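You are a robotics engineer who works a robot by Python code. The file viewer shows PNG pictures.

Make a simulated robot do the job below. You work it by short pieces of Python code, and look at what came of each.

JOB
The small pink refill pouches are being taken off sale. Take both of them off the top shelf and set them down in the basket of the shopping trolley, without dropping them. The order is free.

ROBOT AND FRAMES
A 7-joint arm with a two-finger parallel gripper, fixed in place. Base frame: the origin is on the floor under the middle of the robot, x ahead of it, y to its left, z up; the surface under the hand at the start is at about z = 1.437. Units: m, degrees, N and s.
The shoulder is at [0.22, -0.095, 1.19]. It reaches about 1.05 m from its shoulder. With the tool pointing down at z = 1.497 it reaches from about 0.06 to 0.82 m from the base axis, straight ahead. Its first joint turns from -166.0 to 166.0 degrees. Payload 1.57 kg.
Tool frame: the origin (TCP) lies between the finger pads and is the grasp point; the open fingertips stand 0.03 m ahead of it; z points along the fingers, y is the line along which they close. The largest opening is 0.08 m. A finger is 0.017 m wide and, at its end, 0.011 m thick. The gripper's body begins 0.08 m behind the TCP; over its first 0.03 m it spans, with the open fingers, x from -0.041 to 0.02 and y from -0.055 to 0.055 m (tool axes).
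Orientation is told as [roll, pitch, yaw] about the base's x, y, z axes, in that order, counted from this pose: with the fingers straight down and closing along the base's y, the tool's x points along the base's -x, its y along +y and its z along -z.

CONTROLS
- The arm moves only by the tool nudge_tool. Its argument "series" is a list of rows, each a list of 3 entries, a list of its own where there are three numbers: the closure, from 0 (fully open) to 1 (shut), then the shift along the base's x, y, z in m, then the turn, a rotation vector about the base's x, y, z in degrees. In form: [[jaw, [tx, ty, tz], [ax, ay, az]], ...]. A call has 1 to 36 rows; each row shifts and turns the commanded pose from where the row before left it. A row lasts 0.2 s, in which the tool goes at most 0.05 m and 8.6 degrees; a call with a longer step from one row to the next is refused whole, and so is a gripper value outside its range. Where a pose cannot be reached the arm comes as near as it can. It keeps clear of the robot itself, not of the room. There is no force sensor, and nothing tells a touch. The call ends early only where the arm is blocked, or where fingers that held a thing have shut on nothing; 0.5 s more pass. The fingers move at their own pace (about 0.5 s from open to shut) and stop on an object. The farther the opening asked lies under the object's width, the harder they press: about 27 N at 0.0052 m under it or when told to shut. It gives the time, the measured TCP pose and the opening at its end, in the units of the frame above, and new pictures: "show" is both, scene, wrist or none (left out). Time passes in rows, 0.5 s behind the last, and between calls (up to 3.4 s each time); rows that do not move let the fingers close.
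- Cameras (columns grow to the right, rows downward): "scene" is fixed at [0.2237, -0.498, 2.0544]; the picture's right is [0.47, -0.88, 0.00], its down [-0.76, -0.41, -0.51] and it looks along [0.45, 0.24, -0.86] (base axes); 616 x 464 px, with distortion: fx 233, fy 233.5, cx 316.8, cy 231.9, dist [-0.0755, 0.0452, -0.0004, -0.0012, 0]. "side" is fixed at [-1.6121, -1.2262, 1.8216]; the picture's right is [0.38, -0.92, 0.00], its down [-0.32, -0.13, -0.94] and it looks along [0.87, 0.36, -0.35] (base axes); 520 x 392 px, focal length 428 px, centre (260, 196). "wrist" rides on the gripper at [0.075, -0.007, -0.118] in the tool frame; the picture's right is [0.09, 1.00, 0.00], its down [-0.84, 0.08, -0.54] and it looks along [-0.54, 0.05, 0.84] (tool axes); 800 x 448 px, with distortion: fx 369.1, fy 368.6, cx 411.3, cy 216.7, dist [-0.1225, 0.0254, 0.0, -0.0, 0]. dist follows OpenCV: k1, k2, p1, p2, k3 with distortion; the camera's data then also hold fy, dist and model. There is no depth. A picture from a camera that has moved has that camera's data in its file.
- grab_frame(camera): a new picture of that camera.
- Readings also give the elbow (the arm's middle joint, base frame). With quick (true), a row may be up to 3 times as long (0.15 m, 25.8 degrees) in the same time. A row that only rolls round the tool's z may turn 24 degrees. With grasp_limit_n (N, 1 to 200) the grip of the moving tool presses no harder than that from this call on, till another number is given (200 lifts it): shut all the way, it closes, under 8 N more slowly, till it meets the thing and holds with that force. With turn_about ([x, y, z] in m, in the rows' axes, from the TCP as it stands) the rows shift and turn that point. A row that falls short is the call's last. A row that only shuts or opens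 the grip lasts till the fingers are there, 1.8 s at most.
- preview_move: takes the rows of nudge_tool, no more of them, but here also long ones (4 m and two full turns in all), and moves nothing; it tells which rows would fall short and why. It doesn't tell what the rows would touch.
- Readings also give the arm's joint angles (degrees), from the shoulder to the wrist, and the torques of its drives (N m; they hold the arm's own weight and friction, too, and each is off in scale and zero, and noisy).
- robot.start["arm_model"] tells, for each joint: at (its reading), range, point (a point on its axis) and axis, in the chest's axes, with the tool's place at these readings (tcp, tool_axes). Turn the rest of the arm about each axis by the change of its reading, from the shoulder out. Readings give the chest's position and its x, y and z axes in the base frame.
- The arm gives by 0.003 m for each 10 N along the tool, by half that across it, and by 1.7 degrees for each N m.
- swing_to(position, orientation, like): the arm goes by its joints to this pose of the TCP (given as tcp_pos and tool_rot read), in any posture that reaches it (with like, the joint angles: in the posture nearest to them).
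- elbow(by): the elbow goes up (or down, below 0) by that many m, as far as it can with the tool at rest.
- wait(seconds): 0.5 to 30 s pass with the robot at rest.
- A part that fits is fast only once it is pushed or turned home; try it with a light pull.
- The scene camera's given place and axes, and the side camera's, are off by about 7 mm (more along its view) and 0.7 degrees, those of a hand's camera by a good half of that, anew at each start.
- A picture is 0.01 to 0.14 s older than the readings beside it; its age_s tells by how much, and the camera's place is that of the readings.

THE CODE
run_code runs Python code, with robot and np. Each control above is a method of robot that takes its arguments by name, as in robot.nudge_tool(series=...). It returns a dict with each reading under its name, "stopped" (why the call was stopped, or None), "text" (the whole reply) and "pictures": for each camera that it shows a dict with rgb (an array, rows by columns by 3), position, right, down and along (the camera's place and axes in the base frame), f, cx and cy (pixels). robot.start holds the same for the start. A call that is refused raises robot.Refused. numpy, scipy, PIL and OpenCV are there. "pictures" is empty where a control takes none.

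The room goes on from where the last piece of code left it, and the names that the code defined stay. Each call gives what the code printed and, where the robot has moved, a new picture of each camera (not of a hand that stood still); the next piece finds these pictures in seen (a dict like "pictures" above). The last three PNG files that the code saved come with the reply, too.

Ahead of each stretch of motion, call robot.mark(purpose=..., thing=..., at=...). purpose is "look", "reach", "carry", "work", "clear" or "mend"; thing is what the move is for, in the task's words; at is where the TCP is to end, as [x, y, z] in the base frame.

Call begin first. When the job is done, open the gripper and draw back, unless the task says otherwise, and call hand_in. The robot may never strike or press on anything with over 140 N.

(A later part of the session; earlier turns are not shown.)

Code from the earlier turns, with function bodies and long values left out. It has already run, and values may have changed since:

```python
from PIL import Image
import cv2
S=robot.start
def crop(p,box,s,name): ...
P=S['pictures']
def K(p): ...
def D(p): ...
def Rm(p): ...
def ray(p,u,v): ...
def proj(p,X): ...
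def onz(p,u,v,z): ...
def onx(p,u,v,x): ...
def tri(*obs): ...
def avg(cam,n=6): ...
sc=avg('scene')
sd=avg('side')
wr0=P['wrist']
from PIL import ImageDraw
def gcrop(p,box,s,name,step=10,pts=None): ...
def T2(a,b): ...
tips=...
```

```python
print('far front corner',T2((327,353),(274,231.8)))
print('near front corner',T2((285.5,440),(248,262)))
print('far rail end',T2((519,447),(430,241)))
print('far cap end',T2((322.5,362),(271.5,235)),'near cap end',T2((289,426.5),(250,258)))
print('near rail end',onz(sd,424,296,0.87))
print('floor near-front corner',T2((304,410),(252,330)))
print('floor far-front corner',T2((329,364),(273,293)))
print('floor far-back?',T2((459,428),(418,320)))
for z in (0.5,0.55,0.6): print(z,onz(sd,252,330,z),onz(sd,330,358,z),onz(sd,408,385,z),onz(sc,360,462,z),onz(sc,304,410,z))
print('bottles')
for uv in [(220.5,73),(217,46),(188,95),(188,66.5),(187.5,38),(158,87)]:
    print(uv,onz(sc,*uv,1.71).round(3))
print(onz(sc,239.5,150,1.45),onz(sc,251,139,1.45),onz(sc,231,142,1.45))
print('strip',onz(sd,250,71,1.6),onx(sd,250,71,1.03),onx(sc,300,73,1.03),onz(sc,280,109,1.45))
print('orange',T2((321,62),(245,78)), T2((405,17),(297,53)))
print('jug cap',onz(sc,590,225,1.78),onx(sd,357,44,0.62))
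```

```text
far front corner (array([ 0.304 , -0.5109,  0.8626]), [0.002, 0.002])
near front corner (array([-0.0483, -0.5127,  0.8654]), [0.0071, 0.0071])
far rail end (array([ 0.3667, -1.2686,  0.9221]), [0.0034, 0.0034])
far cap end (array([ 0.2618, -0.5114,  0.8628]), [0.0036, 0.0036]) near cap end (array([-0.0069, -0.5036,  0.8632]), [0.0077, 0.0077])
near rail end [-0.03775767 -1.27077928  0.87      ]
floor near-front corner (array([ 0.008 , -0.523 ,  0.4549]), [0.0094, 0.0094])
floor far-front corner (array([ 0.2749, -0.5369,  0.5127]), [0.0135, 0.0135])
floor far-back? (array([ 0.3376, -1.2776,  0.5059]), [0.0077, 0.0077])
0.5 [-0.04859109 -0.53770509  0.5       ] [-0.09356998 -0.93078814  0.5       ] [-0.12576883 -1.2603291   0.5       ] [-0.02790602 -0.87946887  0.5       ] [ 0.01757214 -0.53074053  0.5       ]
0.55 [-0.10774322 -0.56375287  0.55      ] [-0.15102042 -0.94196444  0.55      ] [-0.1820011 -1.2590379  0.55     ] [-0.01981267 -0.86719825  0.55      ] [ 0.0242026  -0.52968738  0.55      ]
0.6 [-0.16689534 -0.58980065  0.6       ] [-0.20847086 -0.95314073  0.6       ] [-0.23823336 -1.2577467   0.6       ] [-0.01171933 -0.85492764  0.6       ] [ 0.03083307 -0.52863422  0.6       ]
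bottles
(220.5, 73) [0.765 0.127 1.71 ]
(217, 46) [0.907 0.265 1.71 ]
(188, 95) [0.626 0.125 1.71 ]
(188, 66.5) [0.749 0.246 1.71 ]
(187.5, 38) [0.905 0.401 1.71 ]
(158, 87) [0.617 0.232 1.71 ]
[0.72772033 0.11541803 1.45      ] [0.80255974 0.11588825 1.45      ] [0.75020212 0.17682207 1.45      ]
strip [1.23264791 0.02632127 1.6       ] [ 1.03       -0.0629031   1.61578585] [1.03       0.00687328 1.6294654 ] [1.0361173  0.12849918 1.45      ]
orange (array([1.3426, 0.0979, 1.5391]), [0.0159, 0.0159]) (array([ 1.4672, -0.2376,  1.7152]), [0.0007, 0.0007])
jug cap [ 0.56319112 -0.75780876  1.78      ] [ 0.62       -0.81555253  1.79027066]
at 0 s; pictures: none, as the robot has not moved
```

```python
from scipy.spatial.transform import Rotation as Rot, Slerp
from scipy.optimize import least_squares
np.set_printoptions(precision=4,suppress=True,linewidth=160)
AM=S['arm_model']; CP=np.array(S['chest position']); CA=np.array(S['chest axes']).T
q0=np.array(AM['at']); PT=np.array(AM['point']); AX=np.array(AM['axis']); AX/=np.linalg.norm(AX,axis=1)[:,None]
RG=np.array(AM['range'])
def fk(q):
    R=np.eye(3);t=np.zeros(3);pts=[];axs=[]
    for i in range(7):
        pts.append(R@PT[i]+t);axs.append(R@AX[i])
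        Ri=cv2.Rodrigues(AX[i]*np.radians(q[i]-q0[i]))[0]
        t=R@(PT[i]-Ri@PT[i])+t;R=R@Ri
    return CA@(R@np.array(AM['tcp'])+t)+CP, CA@R@np.array(AM['tool_axes']).T, np.array(pts)@CA.T+CP, np.array(axs)@CA.T
R0=np.diag([-1.,1,-1])
def Rrpy(r): return Rot.from_euler('xyz',r,degrees=True).as_matrix()@R0
def rpy(R): return Rot.from_matrix(R@R0.T).as_euler('xyz',degrees=True)
def Rtool(az,pitch,up=True):
    a,p=np.radians([az,pitch]); z=np.array([np.cos(a)*np.cos(p),np.sin(a)*np.cos(p),-np.sin(p)])
    x=np.array([np.cos(a)*np.sin(p),np.sin(a)*np.sin(p),np.cos(p)])*(1 if up else -1)
    return np.array([x,np.cross(z,x),z]).T
def ik(p,R,qi,wq=1e-5,we=0.02):
    def f(q):
        t,Rq,pts,_=fk(q)
        return np.r_[t-p,0.3*Rot.from_matrix(Rq@R.T).as_rotvec(),wq*(q-qi),we*np.radians(q[2])*0.1]
    r=least_squares(f,np.clip(qi,RG[:,0]+.01,RG[:,1]-.01),bounds=(RG[:,0],RG[:,1]),x_scale=50)
    return r.x,np.linalg.norm(r.fun[:6])
print(fk(q0))
for a in (2,10,15,20,30,40,50,60):
    q=q0.copy();q[3]=a;pts=fk(q)[2];print(a,np.linalg.norm(pts[5]-pts[1]))
r=robot.preview_move(series=[[0,[0,0,0.15],[0,0,0]]]);print(r)
```

```text
(array([0.515 , 0.0101, 1.4514]), array([[-1.    ,  0.0001, -0.0001],
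       [ 0.0001,  1.    ,  0.    ],
       [ 0.0001, -0.    , -1.    ]]), array([[ 0.2192, -0.0945,  1.04  ],
       [ 0.2192, -0.0946,  1.19  ],
       [ 0.187 , -0.1015,  1.3161],
       [ 0.1494, -0.1056,  1.6207],
       [ 0.2652, -0.0683,  1.666 ],
       [ 0.515 ,  0.0101,  1.6764],
       [ 0.5151,  0.0101,  1.6064]]), array([[-0.    , -0.    , -1.    ],
       [-0.2096,  0.9778,  0.    ],
       [-0.2465, -0.0529,  0.9677],
       [-0.2982,  0.9542, -0.0238],
       [ 0.9534,  0.299 ,  0.0395],
       [ 0.2893,  0.8161, -0.5002],
       [-0.0001, -0.    , -1.    ]]))
2 0.8213044353775946
10 0.8239696955598769
15 0.8236041967345953
20 0.8216764723608525
30 0.8131521813330804
40 0.7984624127713525
50 0.7777202707746786
60 0.7510856331545784
{'stopped': None, 'text': 'every row is in reach', 'every row is in reach': '', 'pictures': {}}
at 0 s; pictures: scene, wrist, side
```

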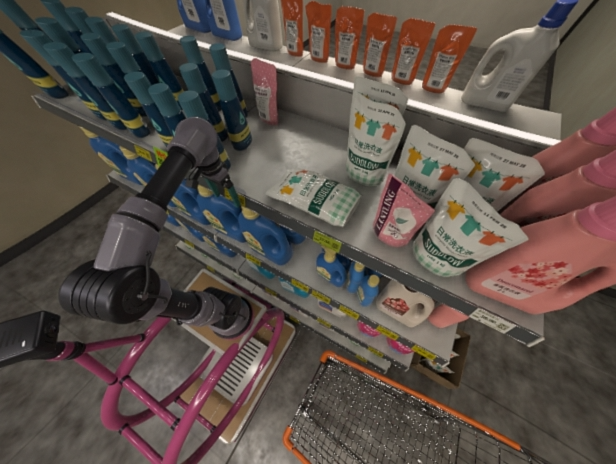

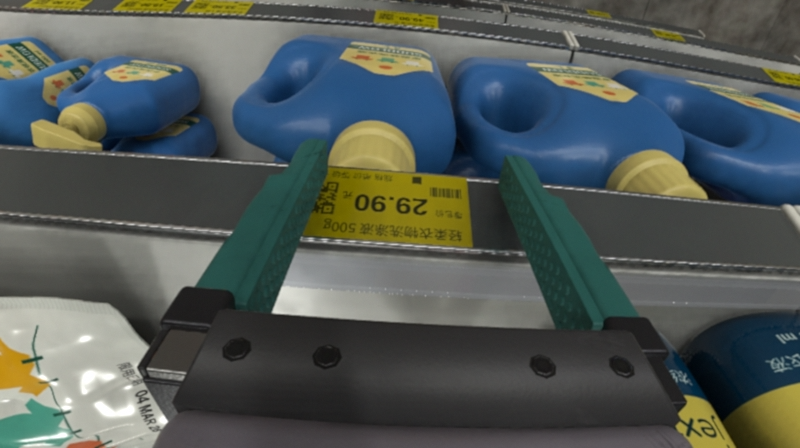

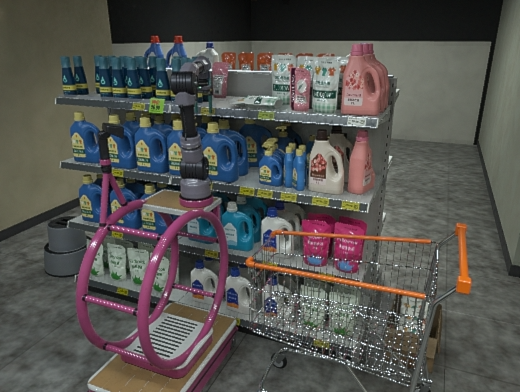

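```python
def line_xz(obs):
    A=[];b=[]
    for p,u,v in obs:
        o,d=ray(p,u,v);n=np.array([d[2],-d[0]]);n/=np.linalg.norm(n);A.append(n);b.append(n@o[[0,2]])
    return np.linalg.lstsq(np.array(A),np.array(b),rcond=None)[0]
print('edge top',line_xz([(wr0,400,244),(sd,208,106.8)]),line_xz([(sc,250,198),(sd,208,106.8)]),line_xz([(sc,250,198),(wr0,400,244)]))
print('edge bot',line_xz([(wr0,400,172),(sd,208,114.8)]))
def sdbox(X,c,h,yaw=0):
    a=np.radians(yaw);d=X-np.array(c);d=np.c_[d[:,0]*np.cos(a)+d[:,1]*np.sin(a),-d[:,0]*np.sin(a)+d[:,1]*np.cos(a),d[:,2]]
    q=np.abs(d)-np.array(h);return np.linalg.norm(np.maximum(q,0),axis=1)+np.minimum(q.max(1),0)
def sdcap(X,a,b,r):
    a=np.array(a);b=np.array(b);t=np.clip((X-a)@(b-a)/((b-a)@(b-a)),0,1);return np.linalg.norm(X-a-t[:,None]*(b-a),axis=1)-r
def wp(c,yaw):
    return lambda X:np.minimum(sdbox(X,[*c,1.53],[.042,.075,.08],yaw),np.minimum(sdbox(X,[*c,1.64],[.025,.08,.04],yaw),sdbox(X,[*c,1.70],[.012,.082,.03],yaw)))
OB={'shelf':lambda X:sdbox(X,[.80,0.1,1.428],[.255,1.02,.025]),
'shelves':lambda X:sdbox(X,[.78,0.1,.58],[.275,1.02,.58]),
'goods':lambda X:sdbox(X,[.80,0.1,1.25],[.26,1.02,.15]),
'back':lambda X:sdbox(X,[1.07,0.1,1.53],[.04,1.02,.10]),
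'bottles':lambda X:np.min([sdcap(X,[x,y,1.45],[x,y,1.69],.037) for x,y in [(.765,.135),(.907,.265),(.626,.13),(.749,.246),(.617,.232)]],0),
'lying':lambda X:sdbox(X,[.64,-.25,1.49],[.085,.14,.042]),
'w1':wp((.81,-.37),-5),'w1b':wp((.92,-.37),0),'w2':wp((.755,-.545),-3),'w3':wp((.79,-.67),5),'wf':wp((.61,-.668),-23),
'A':lambda X:sdbox(X,[.628,-.523,1.56],[.022,.062,.11],-16),
'B':lambda X:sdbox(X,[.948,.115,1.56],[.022,.062,.11],-8),
'tfront':lambda X:sdbox(X,[.128,-.51,.67],[.19,.012,.205]),
'tfar':lambda X:sdbox(X,[.335,-.89,.69],[.014,.39,.22],4.7),
'tnear':lambda X:sdbox(X,[-.08,-.89,.69],[.014,.39,.22],-4.7),
'tfloor':lambda X:sdbox(X,[.128,-.89,.47],[.22,.39,.02])}
def spheres(q):
    t,R,p,ax=fk(q);L=[]
    def seg(a,b,r,n,name):
        for s in np.linspace(0,1,n):L.append((a+(b-a)*s,r,name))
    seg(p[1],p[1]+ax[2]*.31,.04,8,'upper');seg(p[1]+ax[2]*.34,p[3],.055,4,'elbow')
    seg(p[3]-ax[3]*.03,p[3]+ax[3]*.03,.06,3,'elbow');seg(p[3],p[4]+ax[4]*.04,.052,5,'elbow2')
    seg(p[4],p[5],.036,10,'fore');seg(p[5]-ax[5]*.012,p[5]+ax[5]*.012,.052,2,'wrist');seg(p[5],p[5]+R[:,2]*.1,.044,4,'wrist')
    T=lambda v:t+R@np.array(v)
    seg(T([-.01,-.035,-.105]),T([-.01,.035,-.105]),.03,5,'body');seg(T([.075,-.03,-.13]),T([.075,.02,-.13]),.025,3,'cam')
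    for s in(-1,1):seg(T([0,s*.046,-.08]),T([0,s*.046,.024]),.008,8,'finger')
    return np.array([l[0] for l in L]),np.array([l[1] for l in L]),[l[2] for l in L]
def clear(q,skip=(),n=4):
    C,r,nm=spheres(q);out=[]
    for k,f in OB.items():
        if k in skip: continue
        d=f(C)-r;i=d.argmin();out.append((round(float(d[i]),3),k,nm[i]))
    return sorted(out)[:n]
for up in (False,True):
  for az in (60,70,80):
    for pit in (15,25,35):
        R=Rtool(az,pit,up);p=np.array([.945,.097,1.585])
        q,e=ik(p,R,np.array([0,35,0,40,-70,70,-70 if not up else 110.]))
        print(up,az,pit,q.round(0),round(e,4),clear(q,('B',)))
```

```text
edge top [0.5289 1.4535] [0.5538 1.4492] [0.6104 1.3455]
edge bot [0.5188 1.4103]
False 60 15 [  2.  28.   4.  55.  46.  73. -93.] 0.0 [(0.005, 'lying', 'elbow2'), (0.026, 'back', 'finger'), (0.068, 'shelf', 'cam'), (0.079, 'bottles', 'body')]
False 60 25 [  1.  32.   5.  43.  29.  82. -84.] 0.0 [(-0.005, 'lying', 'elbow2'), (0.026, 'back', 'finger'), (0.043, 'shelf', 'elbow'), (0.077, 'bottles', 'body')]
False 60 35 [ -2.  42.   5.  17.   8. 101. -78.] 0.0 [(-0.049, 'lying', 'elbow'), (-0.031, 'shelf', 'elbow'), (0.021, 'goods', 'elbow'), (0.027, 'back', 'finger')]
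False 70 15 [  3.  35.   6.  43.  41.  88. -98.] 0.0 [(-0.035, 'lying', 'elbow2'), (0.019, 'shelf', 'elbow'), (0.026, 'back', 'finger'), (0.065, 'goods', 'elbow')]
False 70 25 [  1.  42.   6.  24.  24.  99. -90.] 0.0 [(-0.046, 'lying', 'elbow'), (-0.029, 'shelf', 'elbow'), (0.023, 'goods', 'elbow'), (0.026, 'back', 'finger')]
False 70 35 [ -1.  46.   5.  11.   9. 111. -87.] 0.0169 [(-0.065, 'lying', 'elbow'), (-0.054, 'shelf', 'elbow'), (-0.005, 'goods', 'elbow'), (0.037, 'back', 'finger')]
False 80 15 [  3.  51.   7.  12.  32. 108. -96.] 0.0002 [(-0.085, 'shelf', 'elbow'), (-0.054, 'lying', 'elbow2'), (-0.034, 'goods', 'elbow'), (0.028, 'back', 'finger')]
False 80 25 [  2.  49.   6.  11.  21. 112. -96.] 0.0182 [(-0.073, 'shelf', 'elbow'), (-0.052, 'lying', 'elbow'), (-0.023, 'goods', 'elbow'), (0.039, 'back', 'finger')]
False 80 35 [ -0.  48.   5.  11.  11. 117. -97.] 0.0367 [(-0.064, 'lying', 'elbow'), (-0.061, 'shelf', 'elbow'), (-0.012, 'goods', 'elbow'), (0.051, 'back', 'finger')]
True 60 15 [ 2. 28.  4. 55. 46. 73. 87.] 0.0 [(0.005, 'lying', 'elbow2'), (0.026, 'back', 'finger'), (0.072, 'shelf', 'elbow'), (0.08, 'bottles', 'finger')]
True 60 25 [ 1. 32.  5. 43. 29. 82. 96.] 0.0 [(-0.005, 'lying', 'elbow2'), (0.026, 'back', 'finger'), (0.043, 'shelf', 'elbow'), (0.079, 'bottles', 'body')]
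True 60 35 [ -2.  42.   5.  18.   8. 101. 102.] 0.0 [(-0.049, 'lying', 'elbow'), (-0.03, 'shelf', 'elbow'), (0.022, 'goods', 'elbow'), (0.027, 'back', 'finger')]
True 70 15 [ 3. 35.  6. 43. 41. 88. 82.] 0.0 [(-0.035, 'lying', 'elbow2'), (0.019, 'shelf', 'elbow'), (0.026, 'back', 'finger'), (0.066, 'goods', 'elbow')]
True 70 25 [ 1. 42.  6. 24. 24. 99. 90.] 0.0 [(-0.046, 'lying', 'elbow'), (-0.028, 'shelf', 'elbow'), (0.024, 'goods', 'elbow'), (0.026, 'back', 'finger')]
True 70 35 [ -1.  46.   5.  11.   9. 111.  93.] 0.0168 [(-0.065, 'lying', 'elbow'), (-0.054, 'shelf', 'elbow'), (-0.005, 'goods', 'elbow'), (0.037, 'back', 'finger')]
True 80 15 [  3.  51.   7.  12.  32. 108.  84.] 0.0001 [(-0.085, 'shelf', 'elbow'), (-0.054, 'lying', 'elbow2'), (-0.033, 'goods', 'elbow'), (0.028, 'back', 'finger')]
True 80 25 [  2.  49.   6.  11.  21. 112.  84.] 0.0181 [(-0.073, 'shelf', 'elbow'), (-0.052, 'lying', 'elbow'), (-0.023, 'goods', 'elbow'), (0.039, 'back', 'finger')]
True 80 35 [ -0.  48.   5.  11.  11. 117.  83.] 0.0366 [(-0.064, 'lying', 'elbow'), (-0.061, 'shelf', 'elbow'), (-0.012, 'goods', 'elbow'), (0.051, 'back', 'finger')]
at 0 s; pictures: none, as the robot has not moved
```

```python
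from scipy.interpolate import PchipInterpolator, CubicSpline
print('lying',T2((266,194),(230,103)),T2((343,226),(273,105)),T2((361,195),(281,99)),T2((320,197),(258,98)),onz(sc,292,168,1.485))
OB['lying']=lambda X:np.min([sdbox(X,[.645,-.29,1.485],[.075,.09,.04]),sdbox(X,[.64,-.185,1.48],[.08,.025,.032]),sdbox(X,[.64,-.135,1.475],[.085,.03,.022])],0)
def path(W,vmax=0.04,wmax=7.0,nmin=3):
    # W rows: x,y,z,az,pitch (camera on top); smooth curve, eased in and out
    W=np.array(W,float)
    cost=lambda a,b:max(np.linalg.norm(a[:3]-b[:3])/vmax,np.degrees(Rot.from_matrix(Rtool(*b[3:])@Rtool(*a[3:]).T).magnitude())/wmax)
    s=np.r_[0,np.cumsum([cost(a,b) for a,b in zip(W[:-1],W[1:])])]
    f=PchipInterpolator(s,W);u=np.linspace(0,s[-1],300);F=f(u)
    c=np.r_[0,np.cumsum([cost(a,b) for a,b in zip(F[:-1],F[1:])])]
    n=nmin
    while True:
        k=np.arange(n);v=np.minimum(1,np.minimum(k+1,n-k)/3.0)
        if v.sum()>=c[-1]:break
        n+=1
    G=f(np.interp(np.r_[0,np.cumsum(v)]/v.sum()*c[-1],c,u))
    return [(g[:3],Rtool(*g[3:])) for g in G]
def rows(ps,jaw):
    jaw=np.broadcast_to(jaw,len(ps)-1)
    return [[float(j),(b[0]-a[0]).tolist(),Rot.from_matrix(b[1]@a[1].T).as_rotvec(degrees=True).tolist()] for j,a,b in zip(jaw,ps[:-1],ps[1:])]
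def step_ik(p,R,q,it=25):
    q=q.copy()
    for _ in range(it):
        t,Rq,pt,ax=fk(q);e=np.r_[p-t,Rot.from_matrix(R@Rq.T).as_rotvec()]
        J=np.r_[np.cross(ax,t-pt).T,ax.T]
        q=np.clip(q+np.degrees(0.5*J.T@np.linalg.solve(J@J.T+1e-5*np.eye(6),e)),RG[:,0],RG[:,1])
    return q,np.linalg.norm(e)
def sim(ps,q,skip=(),every=2):
    q=np.array(q,float)
    for i,(p,R) in enumerate(ps):
        q,e=step_ik(p,R,q)
        if i%every==0 or i==len(ps)-1:print(i,p.round(3),q.round(0),round(e,3),clear(q,skip,3))
    return q
cur=np.array([0.5167,0.0103,1.4504,-180.1,90])
gA=np.array([0.636,-0.505,1.585]);zA=Rtool(-106,32)[:,2]
preA=np.r_[gA-0.125*zA,-106,32]
W=[cur,[0.514,0.0,1.515,-176,90],[0.56,-0.17,1.63,-142,65],preA]
psA=path(W);print(len(psA),preA)
q=sim(psA,q0)
qgA=sim(path([preA,np.r_[gA,-106,32]],0.025),q)
print(robot.preview_move(series=rows(psA,0))['text'])
for pit,h in((15,.135),(20,.15),(25,.15),(32,.135)):
  for wy in(-.62,-.65,-.68,-.71):
    R=Rtool(-65,pit);w=np.array([.09,wy,0]);p=w+.225*R[:,2];p[2]=.48+h
    q,e=ik(p,R,np.array([100,100,0,40,130,45,30.]));print(pit,wy,p.round(3),q.round(0),round(e,3),clear(q,n=2))
```

```text
lying (array([ 0.578 , -0.13  ,  1.4763]), [0.0072, 0.0072]) (array([ 0.5836, -0.393 ,  1.4768]), [0.001, 0.001]) (array([ 0.7026, -0.3967,  1.4944]), [0.0001, 0.0001]) (array([ 0.6273, -0.2897,  1.5036]), [0.0019, 0.0019]) [ 0.7091 -0.1402  1.485 ]
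18 [   0.6652   -0.4031    1.6512 -106.       32.    ]
0 [0.517 0.01  1.45 ] [-12. -14.   5. 102. -35. 112. -19.] 0.0 [(0.02, 'shelf', 'finger'), (0.027, 'goods', 'finger'), (0.063, 'bottles', 'body')]
2 [0.514 0.006 1.49 ] [-13. -14.   5.  96. -40. 121. -26.] 0.0 [(0.024, 'shelf', 'finger'), (0.062, 'goods', 'finger'), (0.068, 'lying', 'finger')]
4 [ 0.519 -0.029  1.559] [-13. -10.  -1.  82. -58. 145. -56.] 0.0 [(0.048, 'lying', 'finger'), (0.076, 'shelf', 'finger'), (0.09, 'bottles', 'body')]
6 [ 0.534 -0.084  1.598] [  -6.   65. -147.   24.  -87.  164. -172.] 1.92 [(-0.077, 'shelf', 'elbow'), (-0.073, 'goods', 'elbow'), (-0.022, 'lying', 'elbow2')]
8 [ 0.551 -0.141  1.623] [ -17.   58. -147.   27.  -94.  164. -172.] 1.776 [(-0.08, 'shelf', 'elbow'), (-0.034, 'goods', 'elbow'), (0.011, 'lying', 'elbow')]
10 [ 0.571 -0.202  1.635] [ -27.   55. -147.   48.  -85.  164. -172.] 1.381 [(-0.06, 'shelf', 'elbow'), (-0.007, 'goods', 'elbow'), (0.014, 'bottles', 'elbow2')]
12 [ 0.598 -0.266  1.644] [ -33.   28.  -87.   48.  -87.  164. -172.] 0.246 [(0.092, 'lying', 'finger'), (0.093, 'shelf', 'elbow'), (0.117, 'w1', 'body')]
14 [ 0.629 -0.333  1.649] [ -24.   25.  -68.   48.  -77.  138. -166.] 0.0 [(0.071, 'w1', 'body'), (0.087, 'A', 'finger'), (0.1, 'lying', 'finger')]
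16 [ 0.659 -0.391  1.651] [ -19.   24.  -60.   50.  -71.  117. -156.] 0.0 [(0.042, 'w1', 'body'), (0.046, 'w2', 'finger'), (0.047, 'A', 'finger')]
17 [ 0.665 -0.403  1.651] [ -18.   24.  -59.   51.  -70.  113. -154.] 0.0 [(0.034, 'w2', 'finger'), (0.037, 'w1', 'body'), (0.04, 'A', 'finger')]
0 [ 0.665 -0.403  1.651] [ -18.   24.  -59.   51.  -70.  113. -154.] 0.0 [(0.034, 'w2', 'finger'), (0.037, 'w1', 'body'), (0.04, 'A', 'finger')]
2 [ 0.66 -0.42  1.64] [ -17.   23.  -58.   54.  -69.  109. -151.] 0.0 [(0.022, 'w2', 'finger'), (0.025, 'A', 'finger'), (0.038, 'w1', 'body')]
4 [ 0.651 -0.454  1.618] [ -15.   21.  -57.   60.  -67.  102. -146.] 0.0 [(0.013, 'A', 'finger'), (0.016, 'w2', 'finger'), (0.043, 'w1', 'wrist')]
6 [ 0.641 -0.488  1.596] [ -12.   21.  -56.   64.  -65.   95. -142.] 0.0 [(0.013, 'A', 'finger'), (0.016, 'w2', 'finger'), (0.041, 'w1', 'wrist')]
8 [ 0.636 -0.505  1.585] [ -11.   20.  -55.   66.  -63.   92. -140.] 0.0 [(0.013, 'A', 'finger'), (0.016, 'w2', 'finger'), (0.041, 'w1', 'body')]
would fall short: row 6, 7, 8, 9, 10, 11, 12, 14 (row 6: joint 6 at its end (1 is at the shoulder); short by 0.034 m and 7.0 degrees; another posture of the arm reaches the last pose)
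15 -0.62 [ 0.182 -0.817  0.615] [103. 105.  -1.  61. 117.  76. -11.] 0.0 [(-0.004, 'tfront', 'elbow2'), (0.073, 'tfar', 'finger')]
15 -0.65 [ 0.182 -0.847  0.615] [103. 107.  -1.  53. 118.  71.  -6.] 0.0 [(0.002, 'tfront', 'elbow2'), (0.076, 'tfar', 'finger')]
15 -0.68 [ 0.182 -0.877  0.615] [102. 110.  -1.  44. 117.  65.   2.] 0.0 [(-0.005, 'tfront', 'elbow2'), (0.078, 'tfar', 'finger')]
15 -0.71 [ 0.182 -0.907  0.615] [102. 116.  -1.  29. 115.  58.  12.] 0.0 [(-0.019, 'tfront', 'elbow2'), (0.073, 'tfar', 'elbow')]
20 -0.62 [ 0.179 -0.812  0.63 ] [103. 100.  -1.  68. 118.  72. -11.] 0.0 [(0.021, 'tfront', 'elbow2'), (0.075, 'tnear', 'wrist')]
20 -0.65 [ 0.179 -0.842  0.63 ] [103. 102.  -1.  61. 118.  67.  -5.] 0.0 [(0.026, 'tfront', 'elbow2'), (0.077, 'tnear', 'wrist')]
20 -0.68 [ 0.179 -0.872  0.63 ] [102. 104.  -1.  53. 118.  62.   1.] 0.0 [(0.03, 'tfront', 'elbow2'), (0.08, 'tnear', 'wrist')]
20 -0.71 [ 0.179 -0.902  0.63 ] [101. 107.  -1.  43. 116.  56.   9.] 0.0 [(0.024, 'tfront', 'elbow2'), (0.083, 'tfar', 'finger')]
25 -0.62 [ 0.176 -0.805  0.63 ] [103.  97.  -1.  72. 119.  67.  -9.] 0.0 [(0.033, 'tfront', 'fore'), (0.075, 'tnear', 'wrist')]
25 -0.65 [ 0.176 -0.835  0.63 ] [102.  99.  -1.  65. 119.  62.  -4.] 0.0 [(0.041, 'tfront', 'elbow2'), (0.077, 'tnear', 'wrist')]
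25 -0.68 [ 0.176 -0.865  0.63 ] [102. 101.  -1.  57. 118.  57.   3.] 0.0 [(0.044, 'tfront', 'elbow2'), (0.08, 'tnear', 'wrist')]
25 -0.71 [ 0.176 -0.895  0.63 ] [101. 104.  -1.  48. 116.  52.  10.] 0.0 [(0.045, 'tfront', 'elbow2'), (0.083, 'tnear', 'wrist')]
32 -0.62 [ 0.171 -0.793  0.615] [103.  96.  -1.  73. 121.  59.  -6.] 0.0 [(0.036, 'tfront', 'fore'), (0.075, 'tnear', 'wrist')]
32 -0.65 [ 0.171 -0.823  0.615] [102.  97.  -1.  67. 120.  55.  -0.] 0.0 [(0.049, 'tfront', 'elbow2'), (0.077, 'tnear', 'wrist')]
32 -0.68 [ 0.171 -0.853  0.615] [102.  99.  -1.  59. 118.  50.   7.] 0.0 [(0.052, 'tfront', 'elbow2'), (0.08, 'tnear', 'wrist')]
32 -0.71 [ 0.171 -0.883  0.615] [101. 102.  -1.  50. 114.  45.  15.] 0.0 [(0.053, 'tfront', 'elbow2'), (0.083, 'tnear', 'wrist')]
at 0 s; pictures: scene, wrist, side
```

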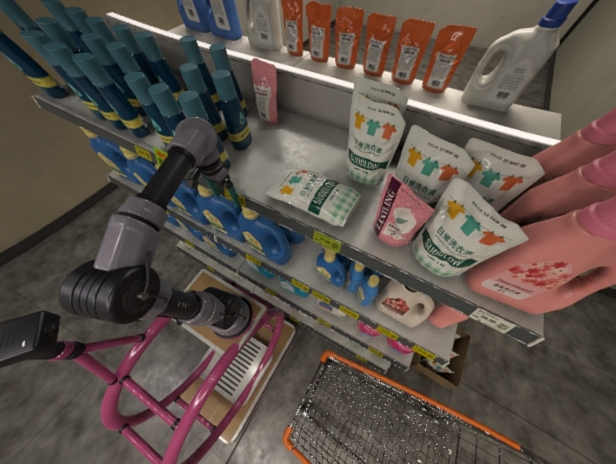

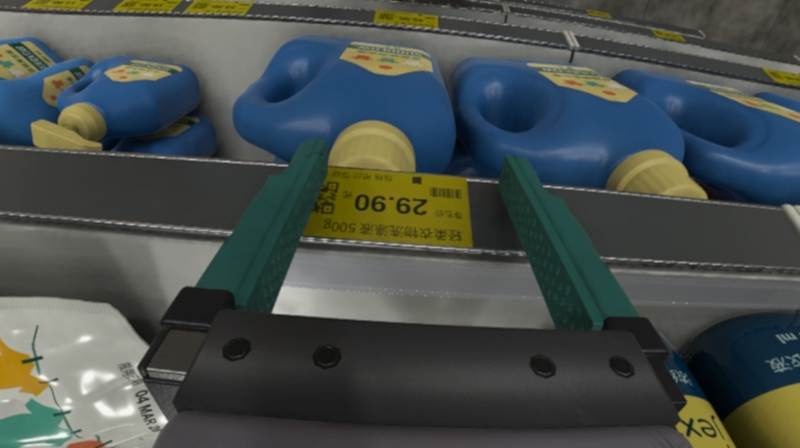

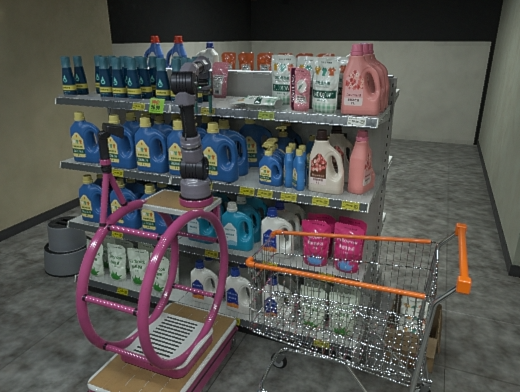

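```python
def jpath(Q,vmax=0.04,wmax=7.0,jmax=9.0,nmin=3):
    Q=np.array(Q,float)
    def costs(F):
        P_=[fk(f)[:2] for f in F]
        return np.array([max(np.linalg.norm(a[0]-b[0])/vmax,np.degrees(Rot.from_matrix(b[1]@a[1].T).magnitude())/wmax,np.abs(f-g).max()/jmax) for a,b,f,g in zip(P_[:-1],P_[1:],F[:-1],F[1:])])
    s=np.r_[0,np.cumsum(costs(Q))];f=PchipInterpolator(s,Q);u=np.linspace(0,s[-1],200);c=np.r_[0,np.cumsum(costs(f(u)))]
    n=nmin
    while True:
        k=np.arange(n);v=np.minimum(1,np.minimum(k+1,n-k)/3.0)
        if v.sum()>=c[-1]:break
        n+=1
    G=f(np.interp(np.r_[0,np.cumsum(v)]/v.sum()*c[-1],c,u))
    return [(fk(g)[0],Rot.from_matrix(fk(g)[1]).as_matrix()) for g in G],G
def show(G,skip=(),every=2):
    for i,g in enumerate(G):
        if i%every==0 or i==len(G)-1:print(i,fk(g)[0].round(3),g.round(0),clear(g,skip,3))
RA=Rtool(-104,32);gA=np.array([0.634,-0.505,1.585]);pA=gA-0.13*RA[:,2]
qpre,e=ik(pA,RA,np.array([15,20,0,45,-25,110,-115.]));print(qpre,e,clear(qpre))
qg,e=ik(gA,RA,qpre);print(qg,e,clear(qg))
qm=q0+(qpre-q0)*0.14
q1,e=ik(np.array([0.516,-0.012,1.51]),fk(qm)[1],qm,we=0.002);print(q1)
psA,G=jpath([q0,q1,qpre]);show(G,every=1)
sim(psA,q0)
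print(robot.preview_move(series=rows(psA,0))['text'])
```

```text
[  11.4603   15.6547   -3.3371   53.4262 -102.8159  125.4543 -152.268 ] 4.248593629124424e-06 [(0.041, 'w2', 'finger'), (0.044, 'A', 'finger'), (0.045, 'w1', 'body'), (0.111, 'lying', 'finger')]
[  25.8312   13.1964   -0.2809   67.7905  -88.0905  102.1367 -135.8577] 2.0503652273413086e-06 [(0.014, 'A', 'finger'), (0.019, 'w2', 'finger'), (0.046, 'w1', 'body'), (0.063, 'wf', 'finger')]
[-10.7542 -14.1306   7.5577  93.2646 -49.7192 124.4481 -39.1952]
0 [0.515 0.01  1.451] [-12. -15.   5. 102. -36. 113. -20.] [(0.022, 'shelf', 'finger'), (0.029, 'goods', 'finger'), (0.065, 'bottles', 'wrist')]
1 [0.514 0.007 1.46 ] [-12. -15.   6. 101. -38. 115. -22.] [(0.021, 'shelf', 'finger'), (0.037, 'goods', 'finger'), (0.065, 'bottles', 'wrist')]
2 [0.511 0.003 1.479] [-12. -14.   7.  98. -42. 119. -28.] [(0.021, 'shelf', 'finger'), (0.054, 'goods', 'finger'), (0.064, 'lying', 'finger')]
3 [ 0.513 -0.008  1.504] [-11. -14.   8.  94. -48. 124. -37.] [(0.032, 'shelf', 'finger'), (0.051, 'lying', 'finger'), (0.07, 'bottles', 'wrist')]
4 [ 0.524 -0.024  1.524] [-10. -14.   8.  91. -53. 125. -44.] [(0.031, 'lying', 'finger'), (0.042, 'shelf', 'finger'), (0.078, 'bottles', 'wrist')]
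5 [ 0.536 -0.041  1.544] [ -9. -13.   8.  88. -57. 125. -52.] [(0.032, 'lying', 'finger'), (0.052, 'shelf', 'finger'), (0.086, 'bottles', 'wrist')]
6 [ 0.549 -0.06   1.565] [ -9. -13.   7.  85. -61. 125. -59.] [(0.053, 'lying', 'finger'), (0.066, 'shelf', 'finger'), (0.094, 'bottles', 'wrist')]
7 [ 0.561 -0.081  1.585] [ -7. -11.   7.  82. -66. 125. -67.] [(0.062, 'lying', 'finger'), (0.083, 'shelf', 'finger'), (0.102, 'bottles', 'wrist')]
8 [ 0.574 -0.104  1.604] [ -6. -10.   7.  79. -71. 125. -75.] [(0.06, 'lying', 'finger'), (0.1, 'shelf', 'finger'), (0.109, 'bottles', 'wrist')]
9 [ 0.587 -0.129  1.622] [ -5.  -8.   7.  76. -75. 125. -84.] [(0.073, 'lying', 'finger'), (0.117, 'bottles', 'wrist'), (0.117, 'shelf', 'finger')]
10 [ 0.6   -0.156  1.638] [ -3.  -6.   6.  72. -79. 125. -92.] [(0.075, 'lying', 'finger'), (0.124, 'bottles', 'wrist'), (0.133, 'shelf', 'finger')]
11 [ 0.612 -0.184  1.651] [  -2.   -4.    6.   69.  -84.  125. -101.] [(0.077, 'lying', 'finger'), (0.134, 'bottles', 'wrist'), (0.144, 'w1', 'finger')]
12 [ 0.623 -0.214  1.661] [   0.   -1.    5.   67.  -87.  125. -109.] [(0.086, 'lying', 'finger'), (0.126, 'w1', 'finger'), (0.145, 'bottles', 'wrist')]
13 [ 0.633 -0.244  1.667] [   2.    1.    4.   64.  -91.  125. -117.] [(0.096, 'lying', 'finger'), (0.11, 'w1', 'finger'), (0.159, 'bottles', 'wrist')]
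14 [ 0.642 -0.275  1.67 ] [   4.    4.    3.   61.  -94.  125. -125.] [(0.098, 'w1', 'finger'), (0.102, 'lying', 'finger'), (0.155, 'A', 'finger')]
15 [ 0.649 -0.306  1.67 ] [   6.    7.    1.   59.  -97.  125. -132.] [(0.088, 'w1', 'finger'), (0.107, 'lying', 'finger'), (0.127, 'w2', 'finger')]
16 [ 0.655 -0.337  1.667] [   8.   10.   -0.   57.  -99.  125. -139.] [(0.08, 'w1', 'finger'), (0.096, 'w2', 'finger'), (0.099, 'A', 'finger')]
17 [ 0.659 -0.367  1.661] [  10.   13.   -2.   55. -101.  125. -146.] [(0.061, 'w1', 'body'), (0.066, 'w2', 'finger'), (0.071, 'A', 'finger')]
18 [ 0.66  -0.388  1.657] [  11.   15.   -3.   54. -102.  125. -150.] [(0.048, 'w2', 'finger'), (0.05, 'w1', 'body'), (0.053, 'A', 'finger')]
19 [ 0.661 -0.398  1.654] [  11.   16.   -3.   53. -103.  125. -152.] [(0.041, 'w2', 'finger'), (0.044, 'A', 'finger'), (0.045, 'w1', 'body')]
0 [0.515 0.01  1.451] [-12. -15.   5. 102. -36. 113. -20.] 0.0 [(0.022, 'shelf', 'finger'), (0.029, 'goods', 'finger'), (0.065, 'bottles', 'wrist')]
2 [0.511 0.003 1.479] [-13. -14.   6.  98. -43. 119. -28.] 0.0 [(0.021, 'shelf', 'finger'), (0.054, 'goods', 'finger'), (0.064, 'lying', 'finger')]
4 [ 0.524 -0.024  1.524] [-14. -14.   5.  91. -54. 125. -43.] 0.0 [(0.031, 'lying', 'finger'), (0.042, 'shelf', 'finger'), (0.078, 'bottles', 'wrist')]
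6 [ 0.549 -0.06   1.565] [-14. -12.   4.  85. -63. 125. -58.] 0.0 [(0.053, 'lying', 'finger'), (0.066, 'shelf', 'finger'), (0.094, 'bottles', 'wrist')]
8 [ 0.574 -0.104  1.604] [-12. -10.   2.  79. -72. 126. -75.] 0.0 [(0.06, 'lying', 'finger'), (0.1, 'shelf', 'finger'), (0.109, 'bottles', 'wrist')]
10 [ 0.6   -0.156  1.638] [-10.  -6.   1.  72. -81. 126. -92.] 0.0 [(0.075, 'lying', 'finger'), (0.124, 'bottles', 'wrist'), (0.133, 'shelf', 'finger')]
12 [ 0.623 -0.214  1.661] [  -7.   -1.   -2.   67.  -88.  126. -109.] 0.0 [(0.086, 'lying', 'finger'), (0.126, 'w1', 'finger'), (0.145, 'bottles', 'wrist')]
14 [ 0.642 -0.275  1.67 ] [  -3.    4.   -6.   61.  -93.  125. -125.] 0.0 [(0.098, 'w1', 'finger'), (0.102, 'lying', 'finger'), (0.155, 'A', 'finger')]
16 [ 0.655 -0.337  1.667] [   1.   10.   -9.   57.  -96.  124. -139.] 0.0 [(0.08, 'w1', 'finger'), (0.096, 'w2', 'finger'), (0.099, 'A', 'finger')]
18 [ 0.66  -0.388  1.657] [   4.   15.  -13.   54.  -97.  123. -150.] 0.0 [(0.048, 'w2', 'finger'), (0.05, 'w1', 'body'), (0.053, 'A', 'finger')]
19 [ 0.661 -0.398  1.654] [   5.   16.  -13.   53.  -98.  123. -152.] 0.0 [(0.041, 'w2', 'finger'), (0.044, 'A', 'finger'), (0.045, 'w1', 'body')]
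every row is in reach
at 0 s; pictures: scene, wrist, side
```

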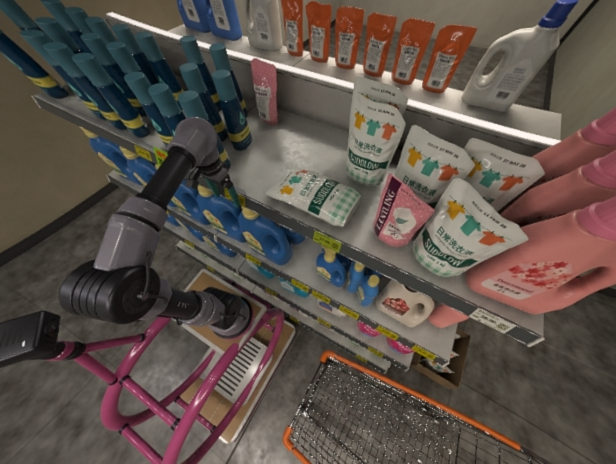

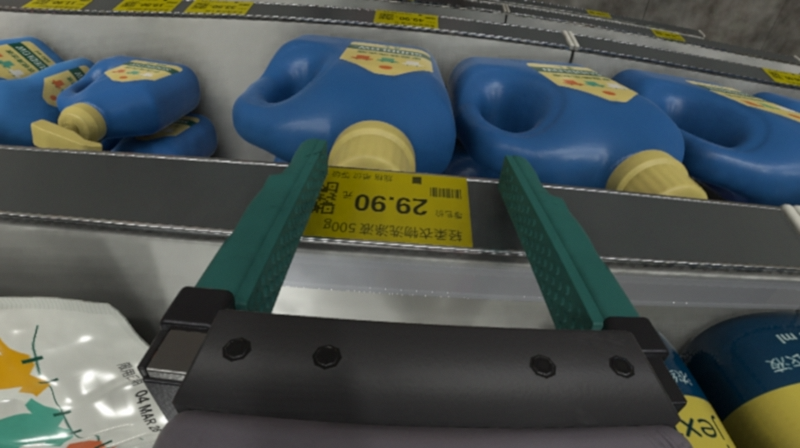

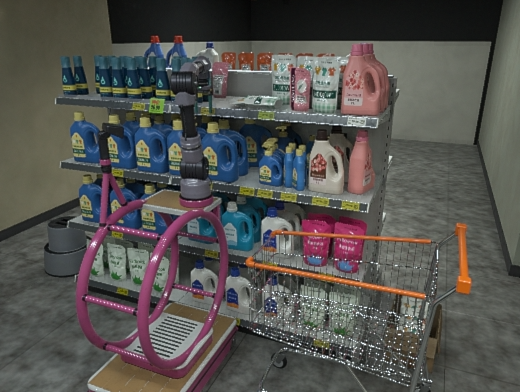

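```python
st=S
def pose(): return np.array(st['tcp_pos']),Rrpy(st['tool_rot'])
def go(ps,jaw,**kw):
    global st
    st=robot.nudge_tool(series=rows(ps,jaw),**kw);print(st['text']);print('aim',ps[-1][0],rpy(ps[-1][1]));print(clear(np.array(st['joint angles'])))
psA[0]=pose()
robot.mark(purpose='reach',thing='small pink refill pouch at the front',at=psA[-1][0].tolist())
go(psA,0)
w1=avg('wrist',3)
gcrop(w1,(200,0,640,400),3,'a.png',20,[[0.6456,-0.4611,1.6704],[0.6101,-0.5851,1.6495],gA,gA+0.03*RA[:,2]+0.04*RA[:,1],gA+0.03*RA[:,2]-0.04*RA[:,1]])
```

```text
time_s: 4.3
tcp_pos: [0.6629, -0.3994, 1.6529]
tool_rot: [0.1, 57.8, 76.2]
width: 0.0802
joint angles: [5.3, 15.7, -12.9, 53.7, -97.7, 122.7, -151.7]
joint torques: [-0.98, -18.56, -0.2, -10.1, -0.81, -0.75, -0.01]
elbow: [0.374, -0.1213, 1.5966]
joints allow a turn about the tool's z of: [320.0, -20.0]
chest position: [0.2202, -0.0005, 1.1892]
chest axes: [[1.0, 0.0, -0.0009], [0.0, 1.0, 0.0008], [0.0009, -0.0008, 1.0]]
aim [ 0.6607 -0.398   1.6539] [-0.0009 58.     75.9997]
[(0.041, 'w2', 'finger'), (0.044, 'A', 'finger'), (0.046, 'w1', 'body'), (0.111, 'lying', 'finger')]
at 4 s; pictures: scene, wrist, side, a.png
```

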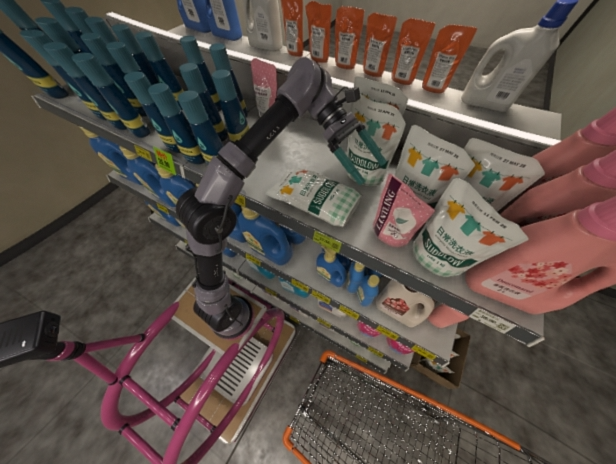

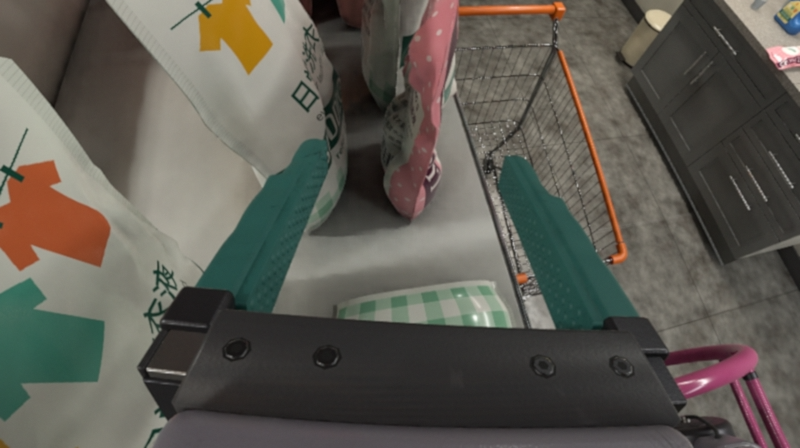

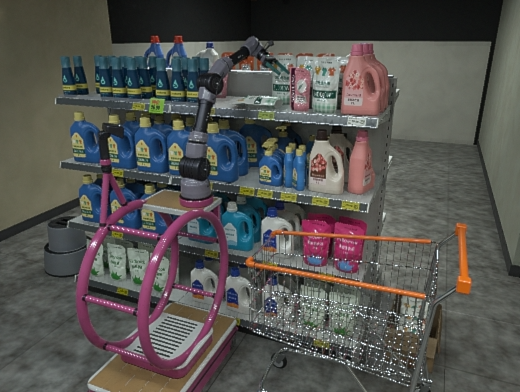

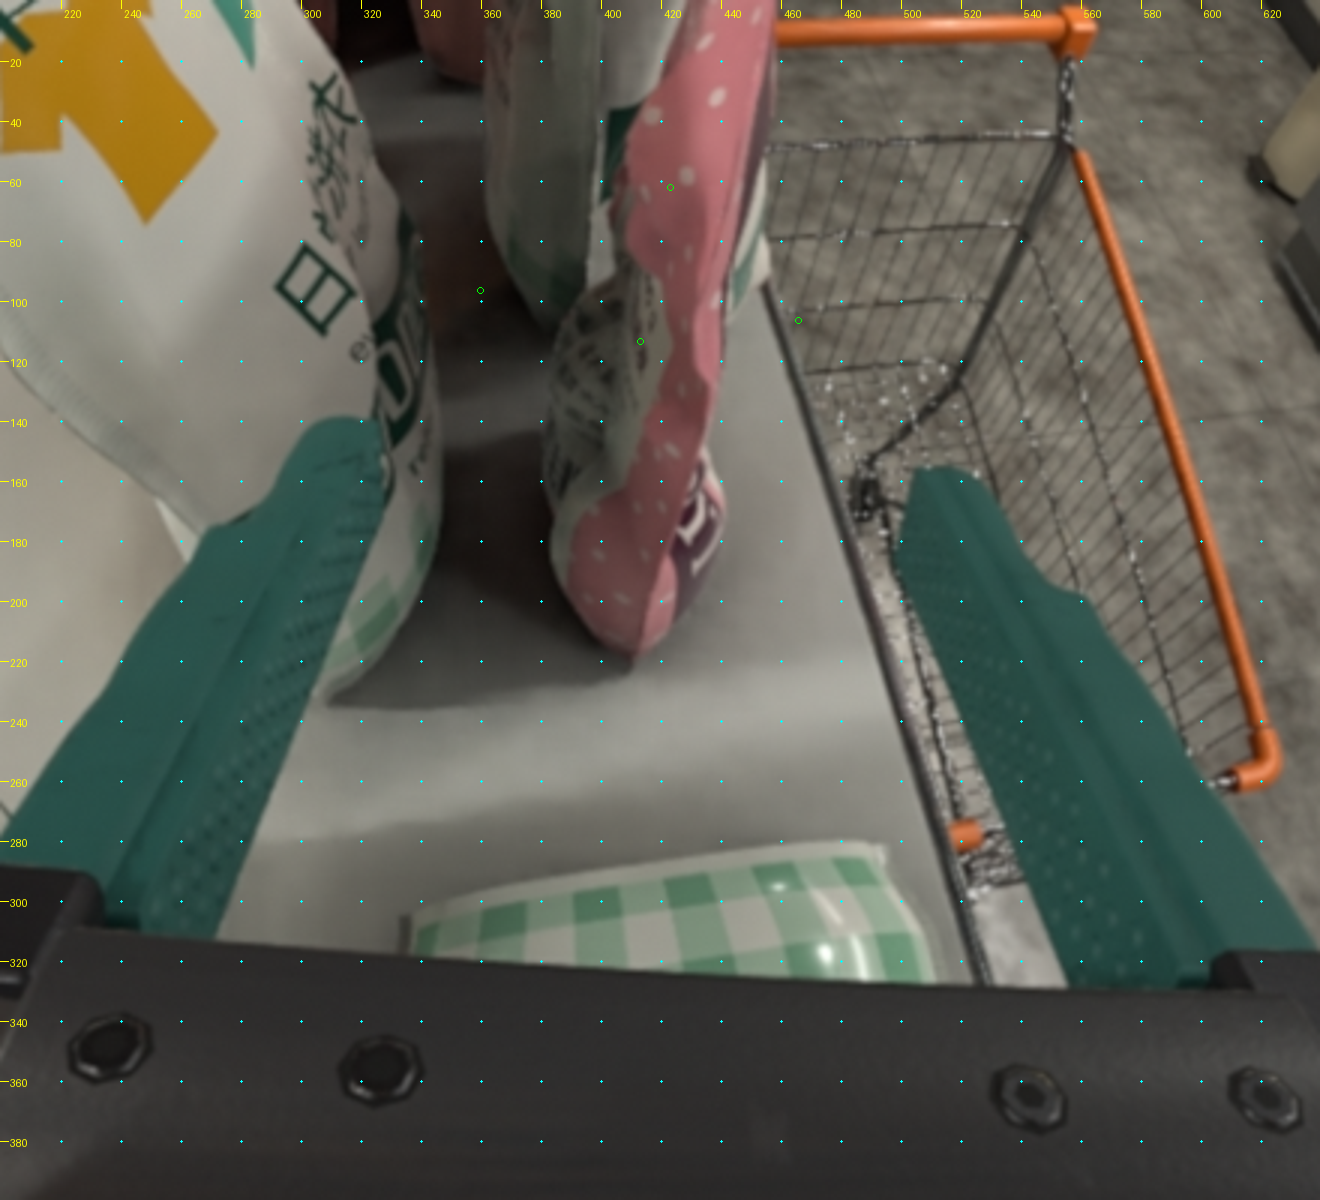

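```python
def onplane(p,u,v,c,n):
    o,d=ray(p,u,v);return o+d*((np.array(c)-o)@n)/(d@n)
dA=np.array([np.cos(np.radians(-104)),np.sin(np.radians(-104)),0]);nA=RA[:,1]
loc=lambda X:np.array([(X-gA)@dA,(X-gA)@nA,X[2]]).round(4)
print('n',nA)
print('bottom near',loc(onz(w1,412,218,1.445)),'widest',loc(onz(w1,381,160,1.48)),loc(onz(w1,441,172,1.48)))
for uv in[(412,218),(420,180),(432,148),(438,125),(441,80),(455,20)]:print('seam',loc(onplane(w1,*uv,gA-0.04*dA,dA)))
for X in [[0.6456,-0.4611,1.6704],[0.6287,-0.4965,1.6706],[0.6101,-0.5851,1.6495],[0.6054,-0.533,1.578]]:print(loc(np.array(X)))
for uv in[(427,0),(418,25),(403,65),(404,92),(385,118)]:print('back',loc(onplane(w1,*uv,gA+0.02*dA,dA)))
print('w2 front',loc(onz(w1,346,150,1.49)),loc(onz(w1,322,50,1.58)))
print('rail end',tri((w1,560,51),(sd,424,296)),'corner',tri((w1,622,256),(sd,248,262),(sc,285.5,440)),'cap',tri((w1,526,278),(sd,271.5,235),(sc,322.5,362)))
print('floor back near',tri((w1,519,127),(sd,412,386)),onplane(w1,519,127,[0,-1.28,0],np.array([0,1,0])))
sc1=avg('scene');sd1=avg('side')
t,R=pose();tp=[t+R@np.array([0,s*.045,.03]) for s in(-1,1)]
gcrop(sc1,(310,80,450,260),7,'a.png',10,tp);gcrop(sd1,(230,30,330,120),11,'b.png',10,tp)
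```

```text
n [-0.9703  0.2419 -0.    ]
bottom near [-0.0134  0.0112  1.445 ] widest [ 0.0292 -0.0238  1.48  ] [0.0215 0.0346 1.48  ]
seam [-0.04    0.008   1.5023]
seam [-0.04    0.0084  1.5646]
seam [-0.04    0.0118  1.6023]
seam [-0.04    0.0123  1.6237]
seam [-0.04    0.0091  1.6561]
seam [-0.04    0.0099  1.6883]
[-0.0454 -0.0006  1.6704]
[-0.007   0.0072  1.6706]
[0.0835 0.0038 1.6495]
[0.0341 0.021  1.578 ]
back [0.02   0.0008 1.6562]
back [ 0.02   -0.0026  1.6396]
back [ 0.02   -0.0095  1.6082]
back [ 0.02   -0.0073  1.5836]
back [ 0.02   -0.0203  1.5534]
w2 front [ 0.0306 -0.057   1.49  ] [ 0.06   -0.0729  1.58  ]
rail end (array([-0.1157, -1.2742,  0.9226]), [0.0074, 0.0074]) corner (array([-0.0468, -0.5189,  0.8657]), [0.0125, 0.0008, 0.0133]) cap (array([ 0.2619, -0.5155,  0.8643]), [0.0079, 0.0007, 0.0077])
floor back near (array([-0.1085, -1.2785,  0.4871]), [0.0027, 0.0027]) [-0.107  -1.28    0.4892]
at 4 s; pictures: a.png, b.png
```

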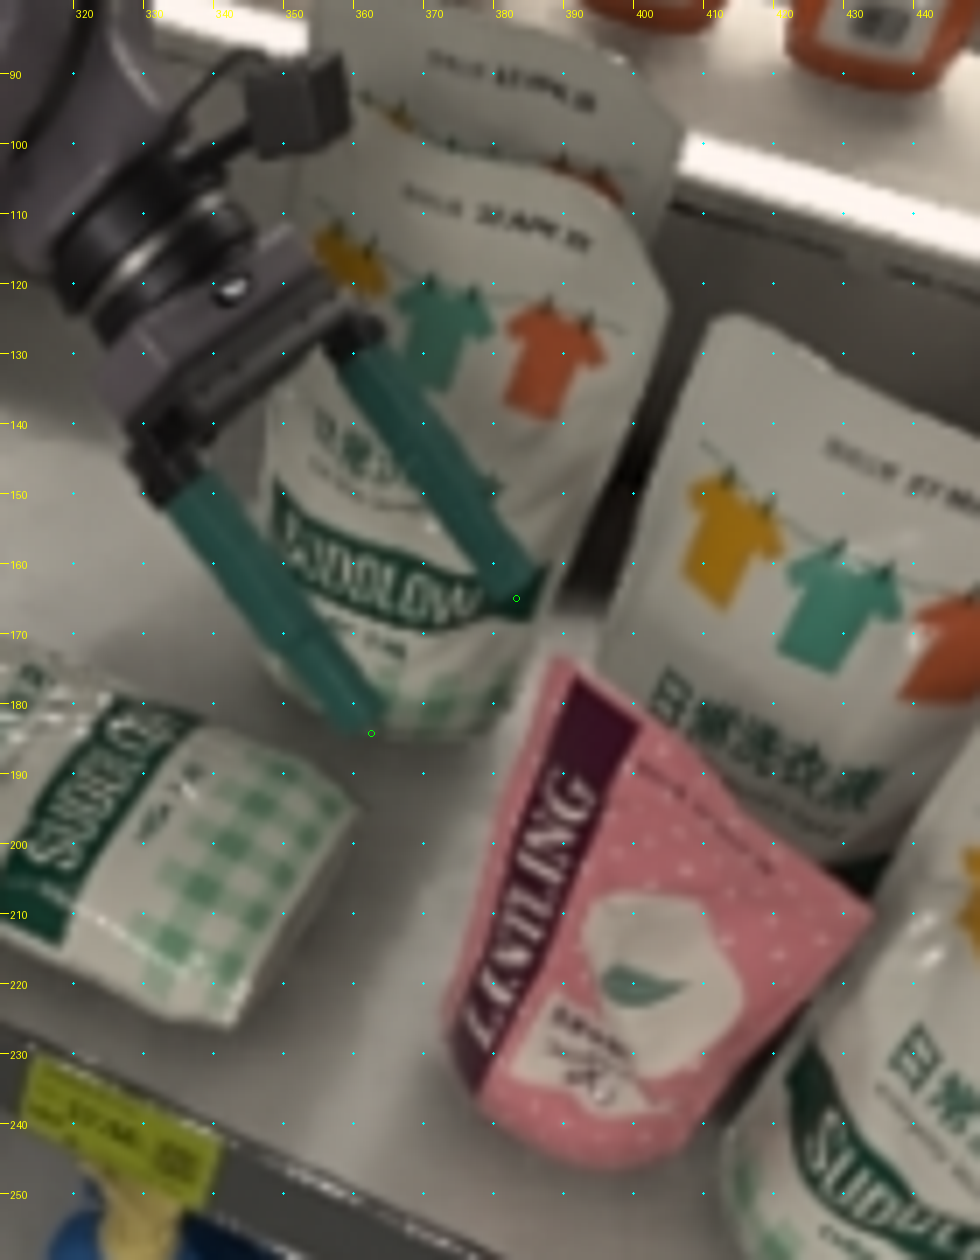

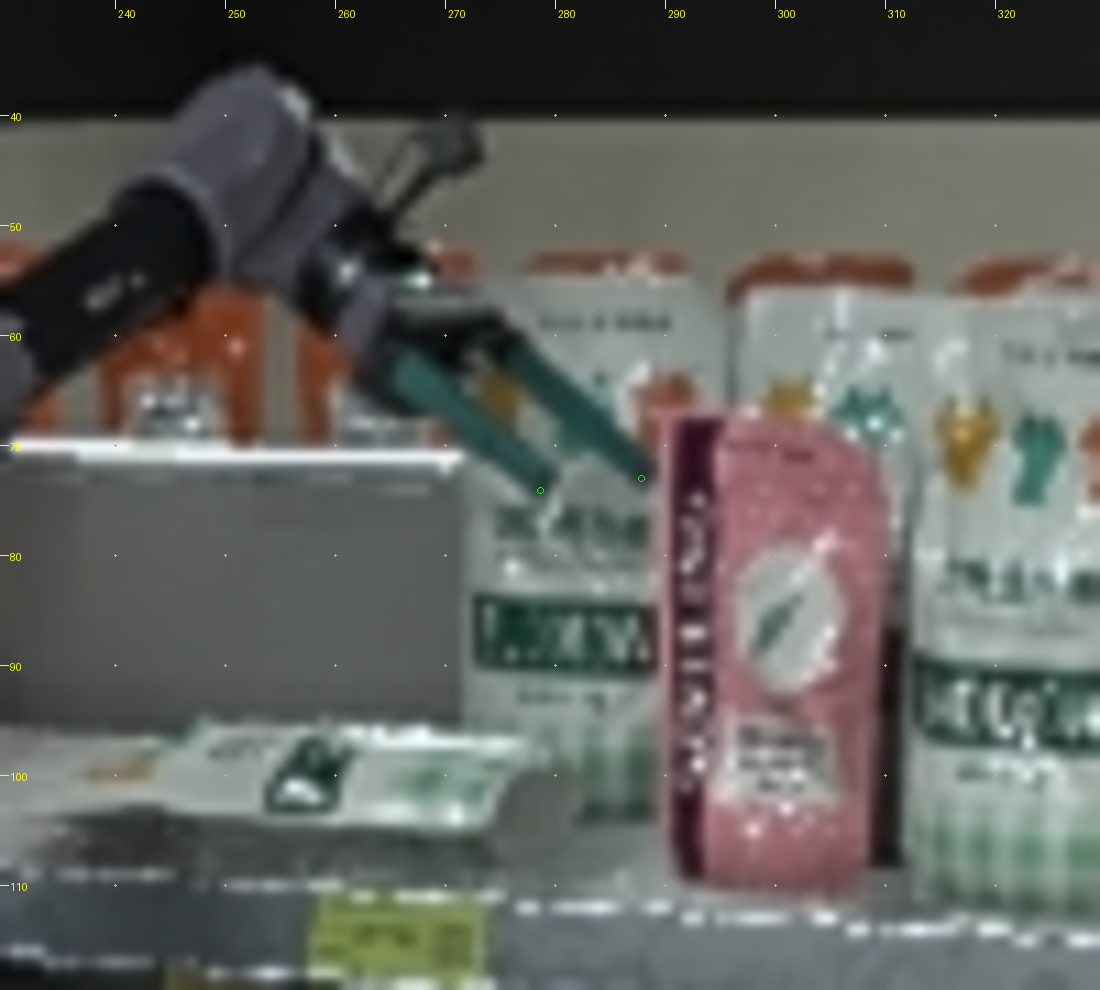

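```python
def lin(p1,R1=None,vmax=0.03,wmax=6):
    p0,Ra=pose();R1=Ra if R1 is None else R1
    rv=Rot.from_matrix(R1@Ra.T).as_rotvec();c=max(np.linalg.norm(p1-p0)/vmax,np.degrees(np.linalg.norm(rv))/wmax);n=2
    while True:
        k=np.arange(n);v=np.minimum(1,np.minimum(k+1,n-k)/3.0)
        if v.sum()>=c:break
        n+=1
    return [(p0+(p1-p0)*s,Rot.from_rotvec(rv*s).as_matrix()@Ra) for s in np.r_[0,np.cumsum(v)]/v.sum()]
gA2=gA+0.003*dA+0.007*nA;gA2[2]=1.59
ps=lin(gA2,RA,0.028);n=len(ps)-1;ps.append(ps[-1])
robot.mark(purpose='reach',thing='small pink refill pouch at the front',at=gA2.tolist())
go(ps,[0]*n+[1])
stA=st
sc2=avg('scene');sd2=avg('side');w2=avg('wrist',3)
gcrop(sc2,(330,110,470,270),7,'a.png',20);gcrop(sd2,(250,30,350,120),10,'b.png',10)
```

```text
time_s: 7.9
tcp_pos: [0.622, -0.5042, 1.5918]
tool_rot: [0.5, 58.2, 76.6]
width: 0.002
joint angles: [17.0, 11.7, -12.2, 68.8, -84.3, 99.9, -137.0]
joint torques: [-1.24, -19.47, -0.03, -12.8, -1.21, -0.79, -0.09]
elbow: [0.3383, -0.1403, 1.6102]
joints allow a turn about the tool's z of: [310.0, -30.0]
chest position: [0.2197, -0.0011, 1.1906]
chest axes: [[1.0, 0.0, -0.001], [0.0, 1.0, 0.0011], [0.001, -0.0011, 1.0]]
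aim [ 0.6265 -0.5062  1.59  ] [ 0. 58. 76.]
[(0.001, 'A', 'finger'), (0.035, 'w2', 'finger'), (0.058, 'wf', 'finger'), (0.061, 'w1', 'body')]
at 10 s; pictures: scene, wrist, side, a.png, b.png
```

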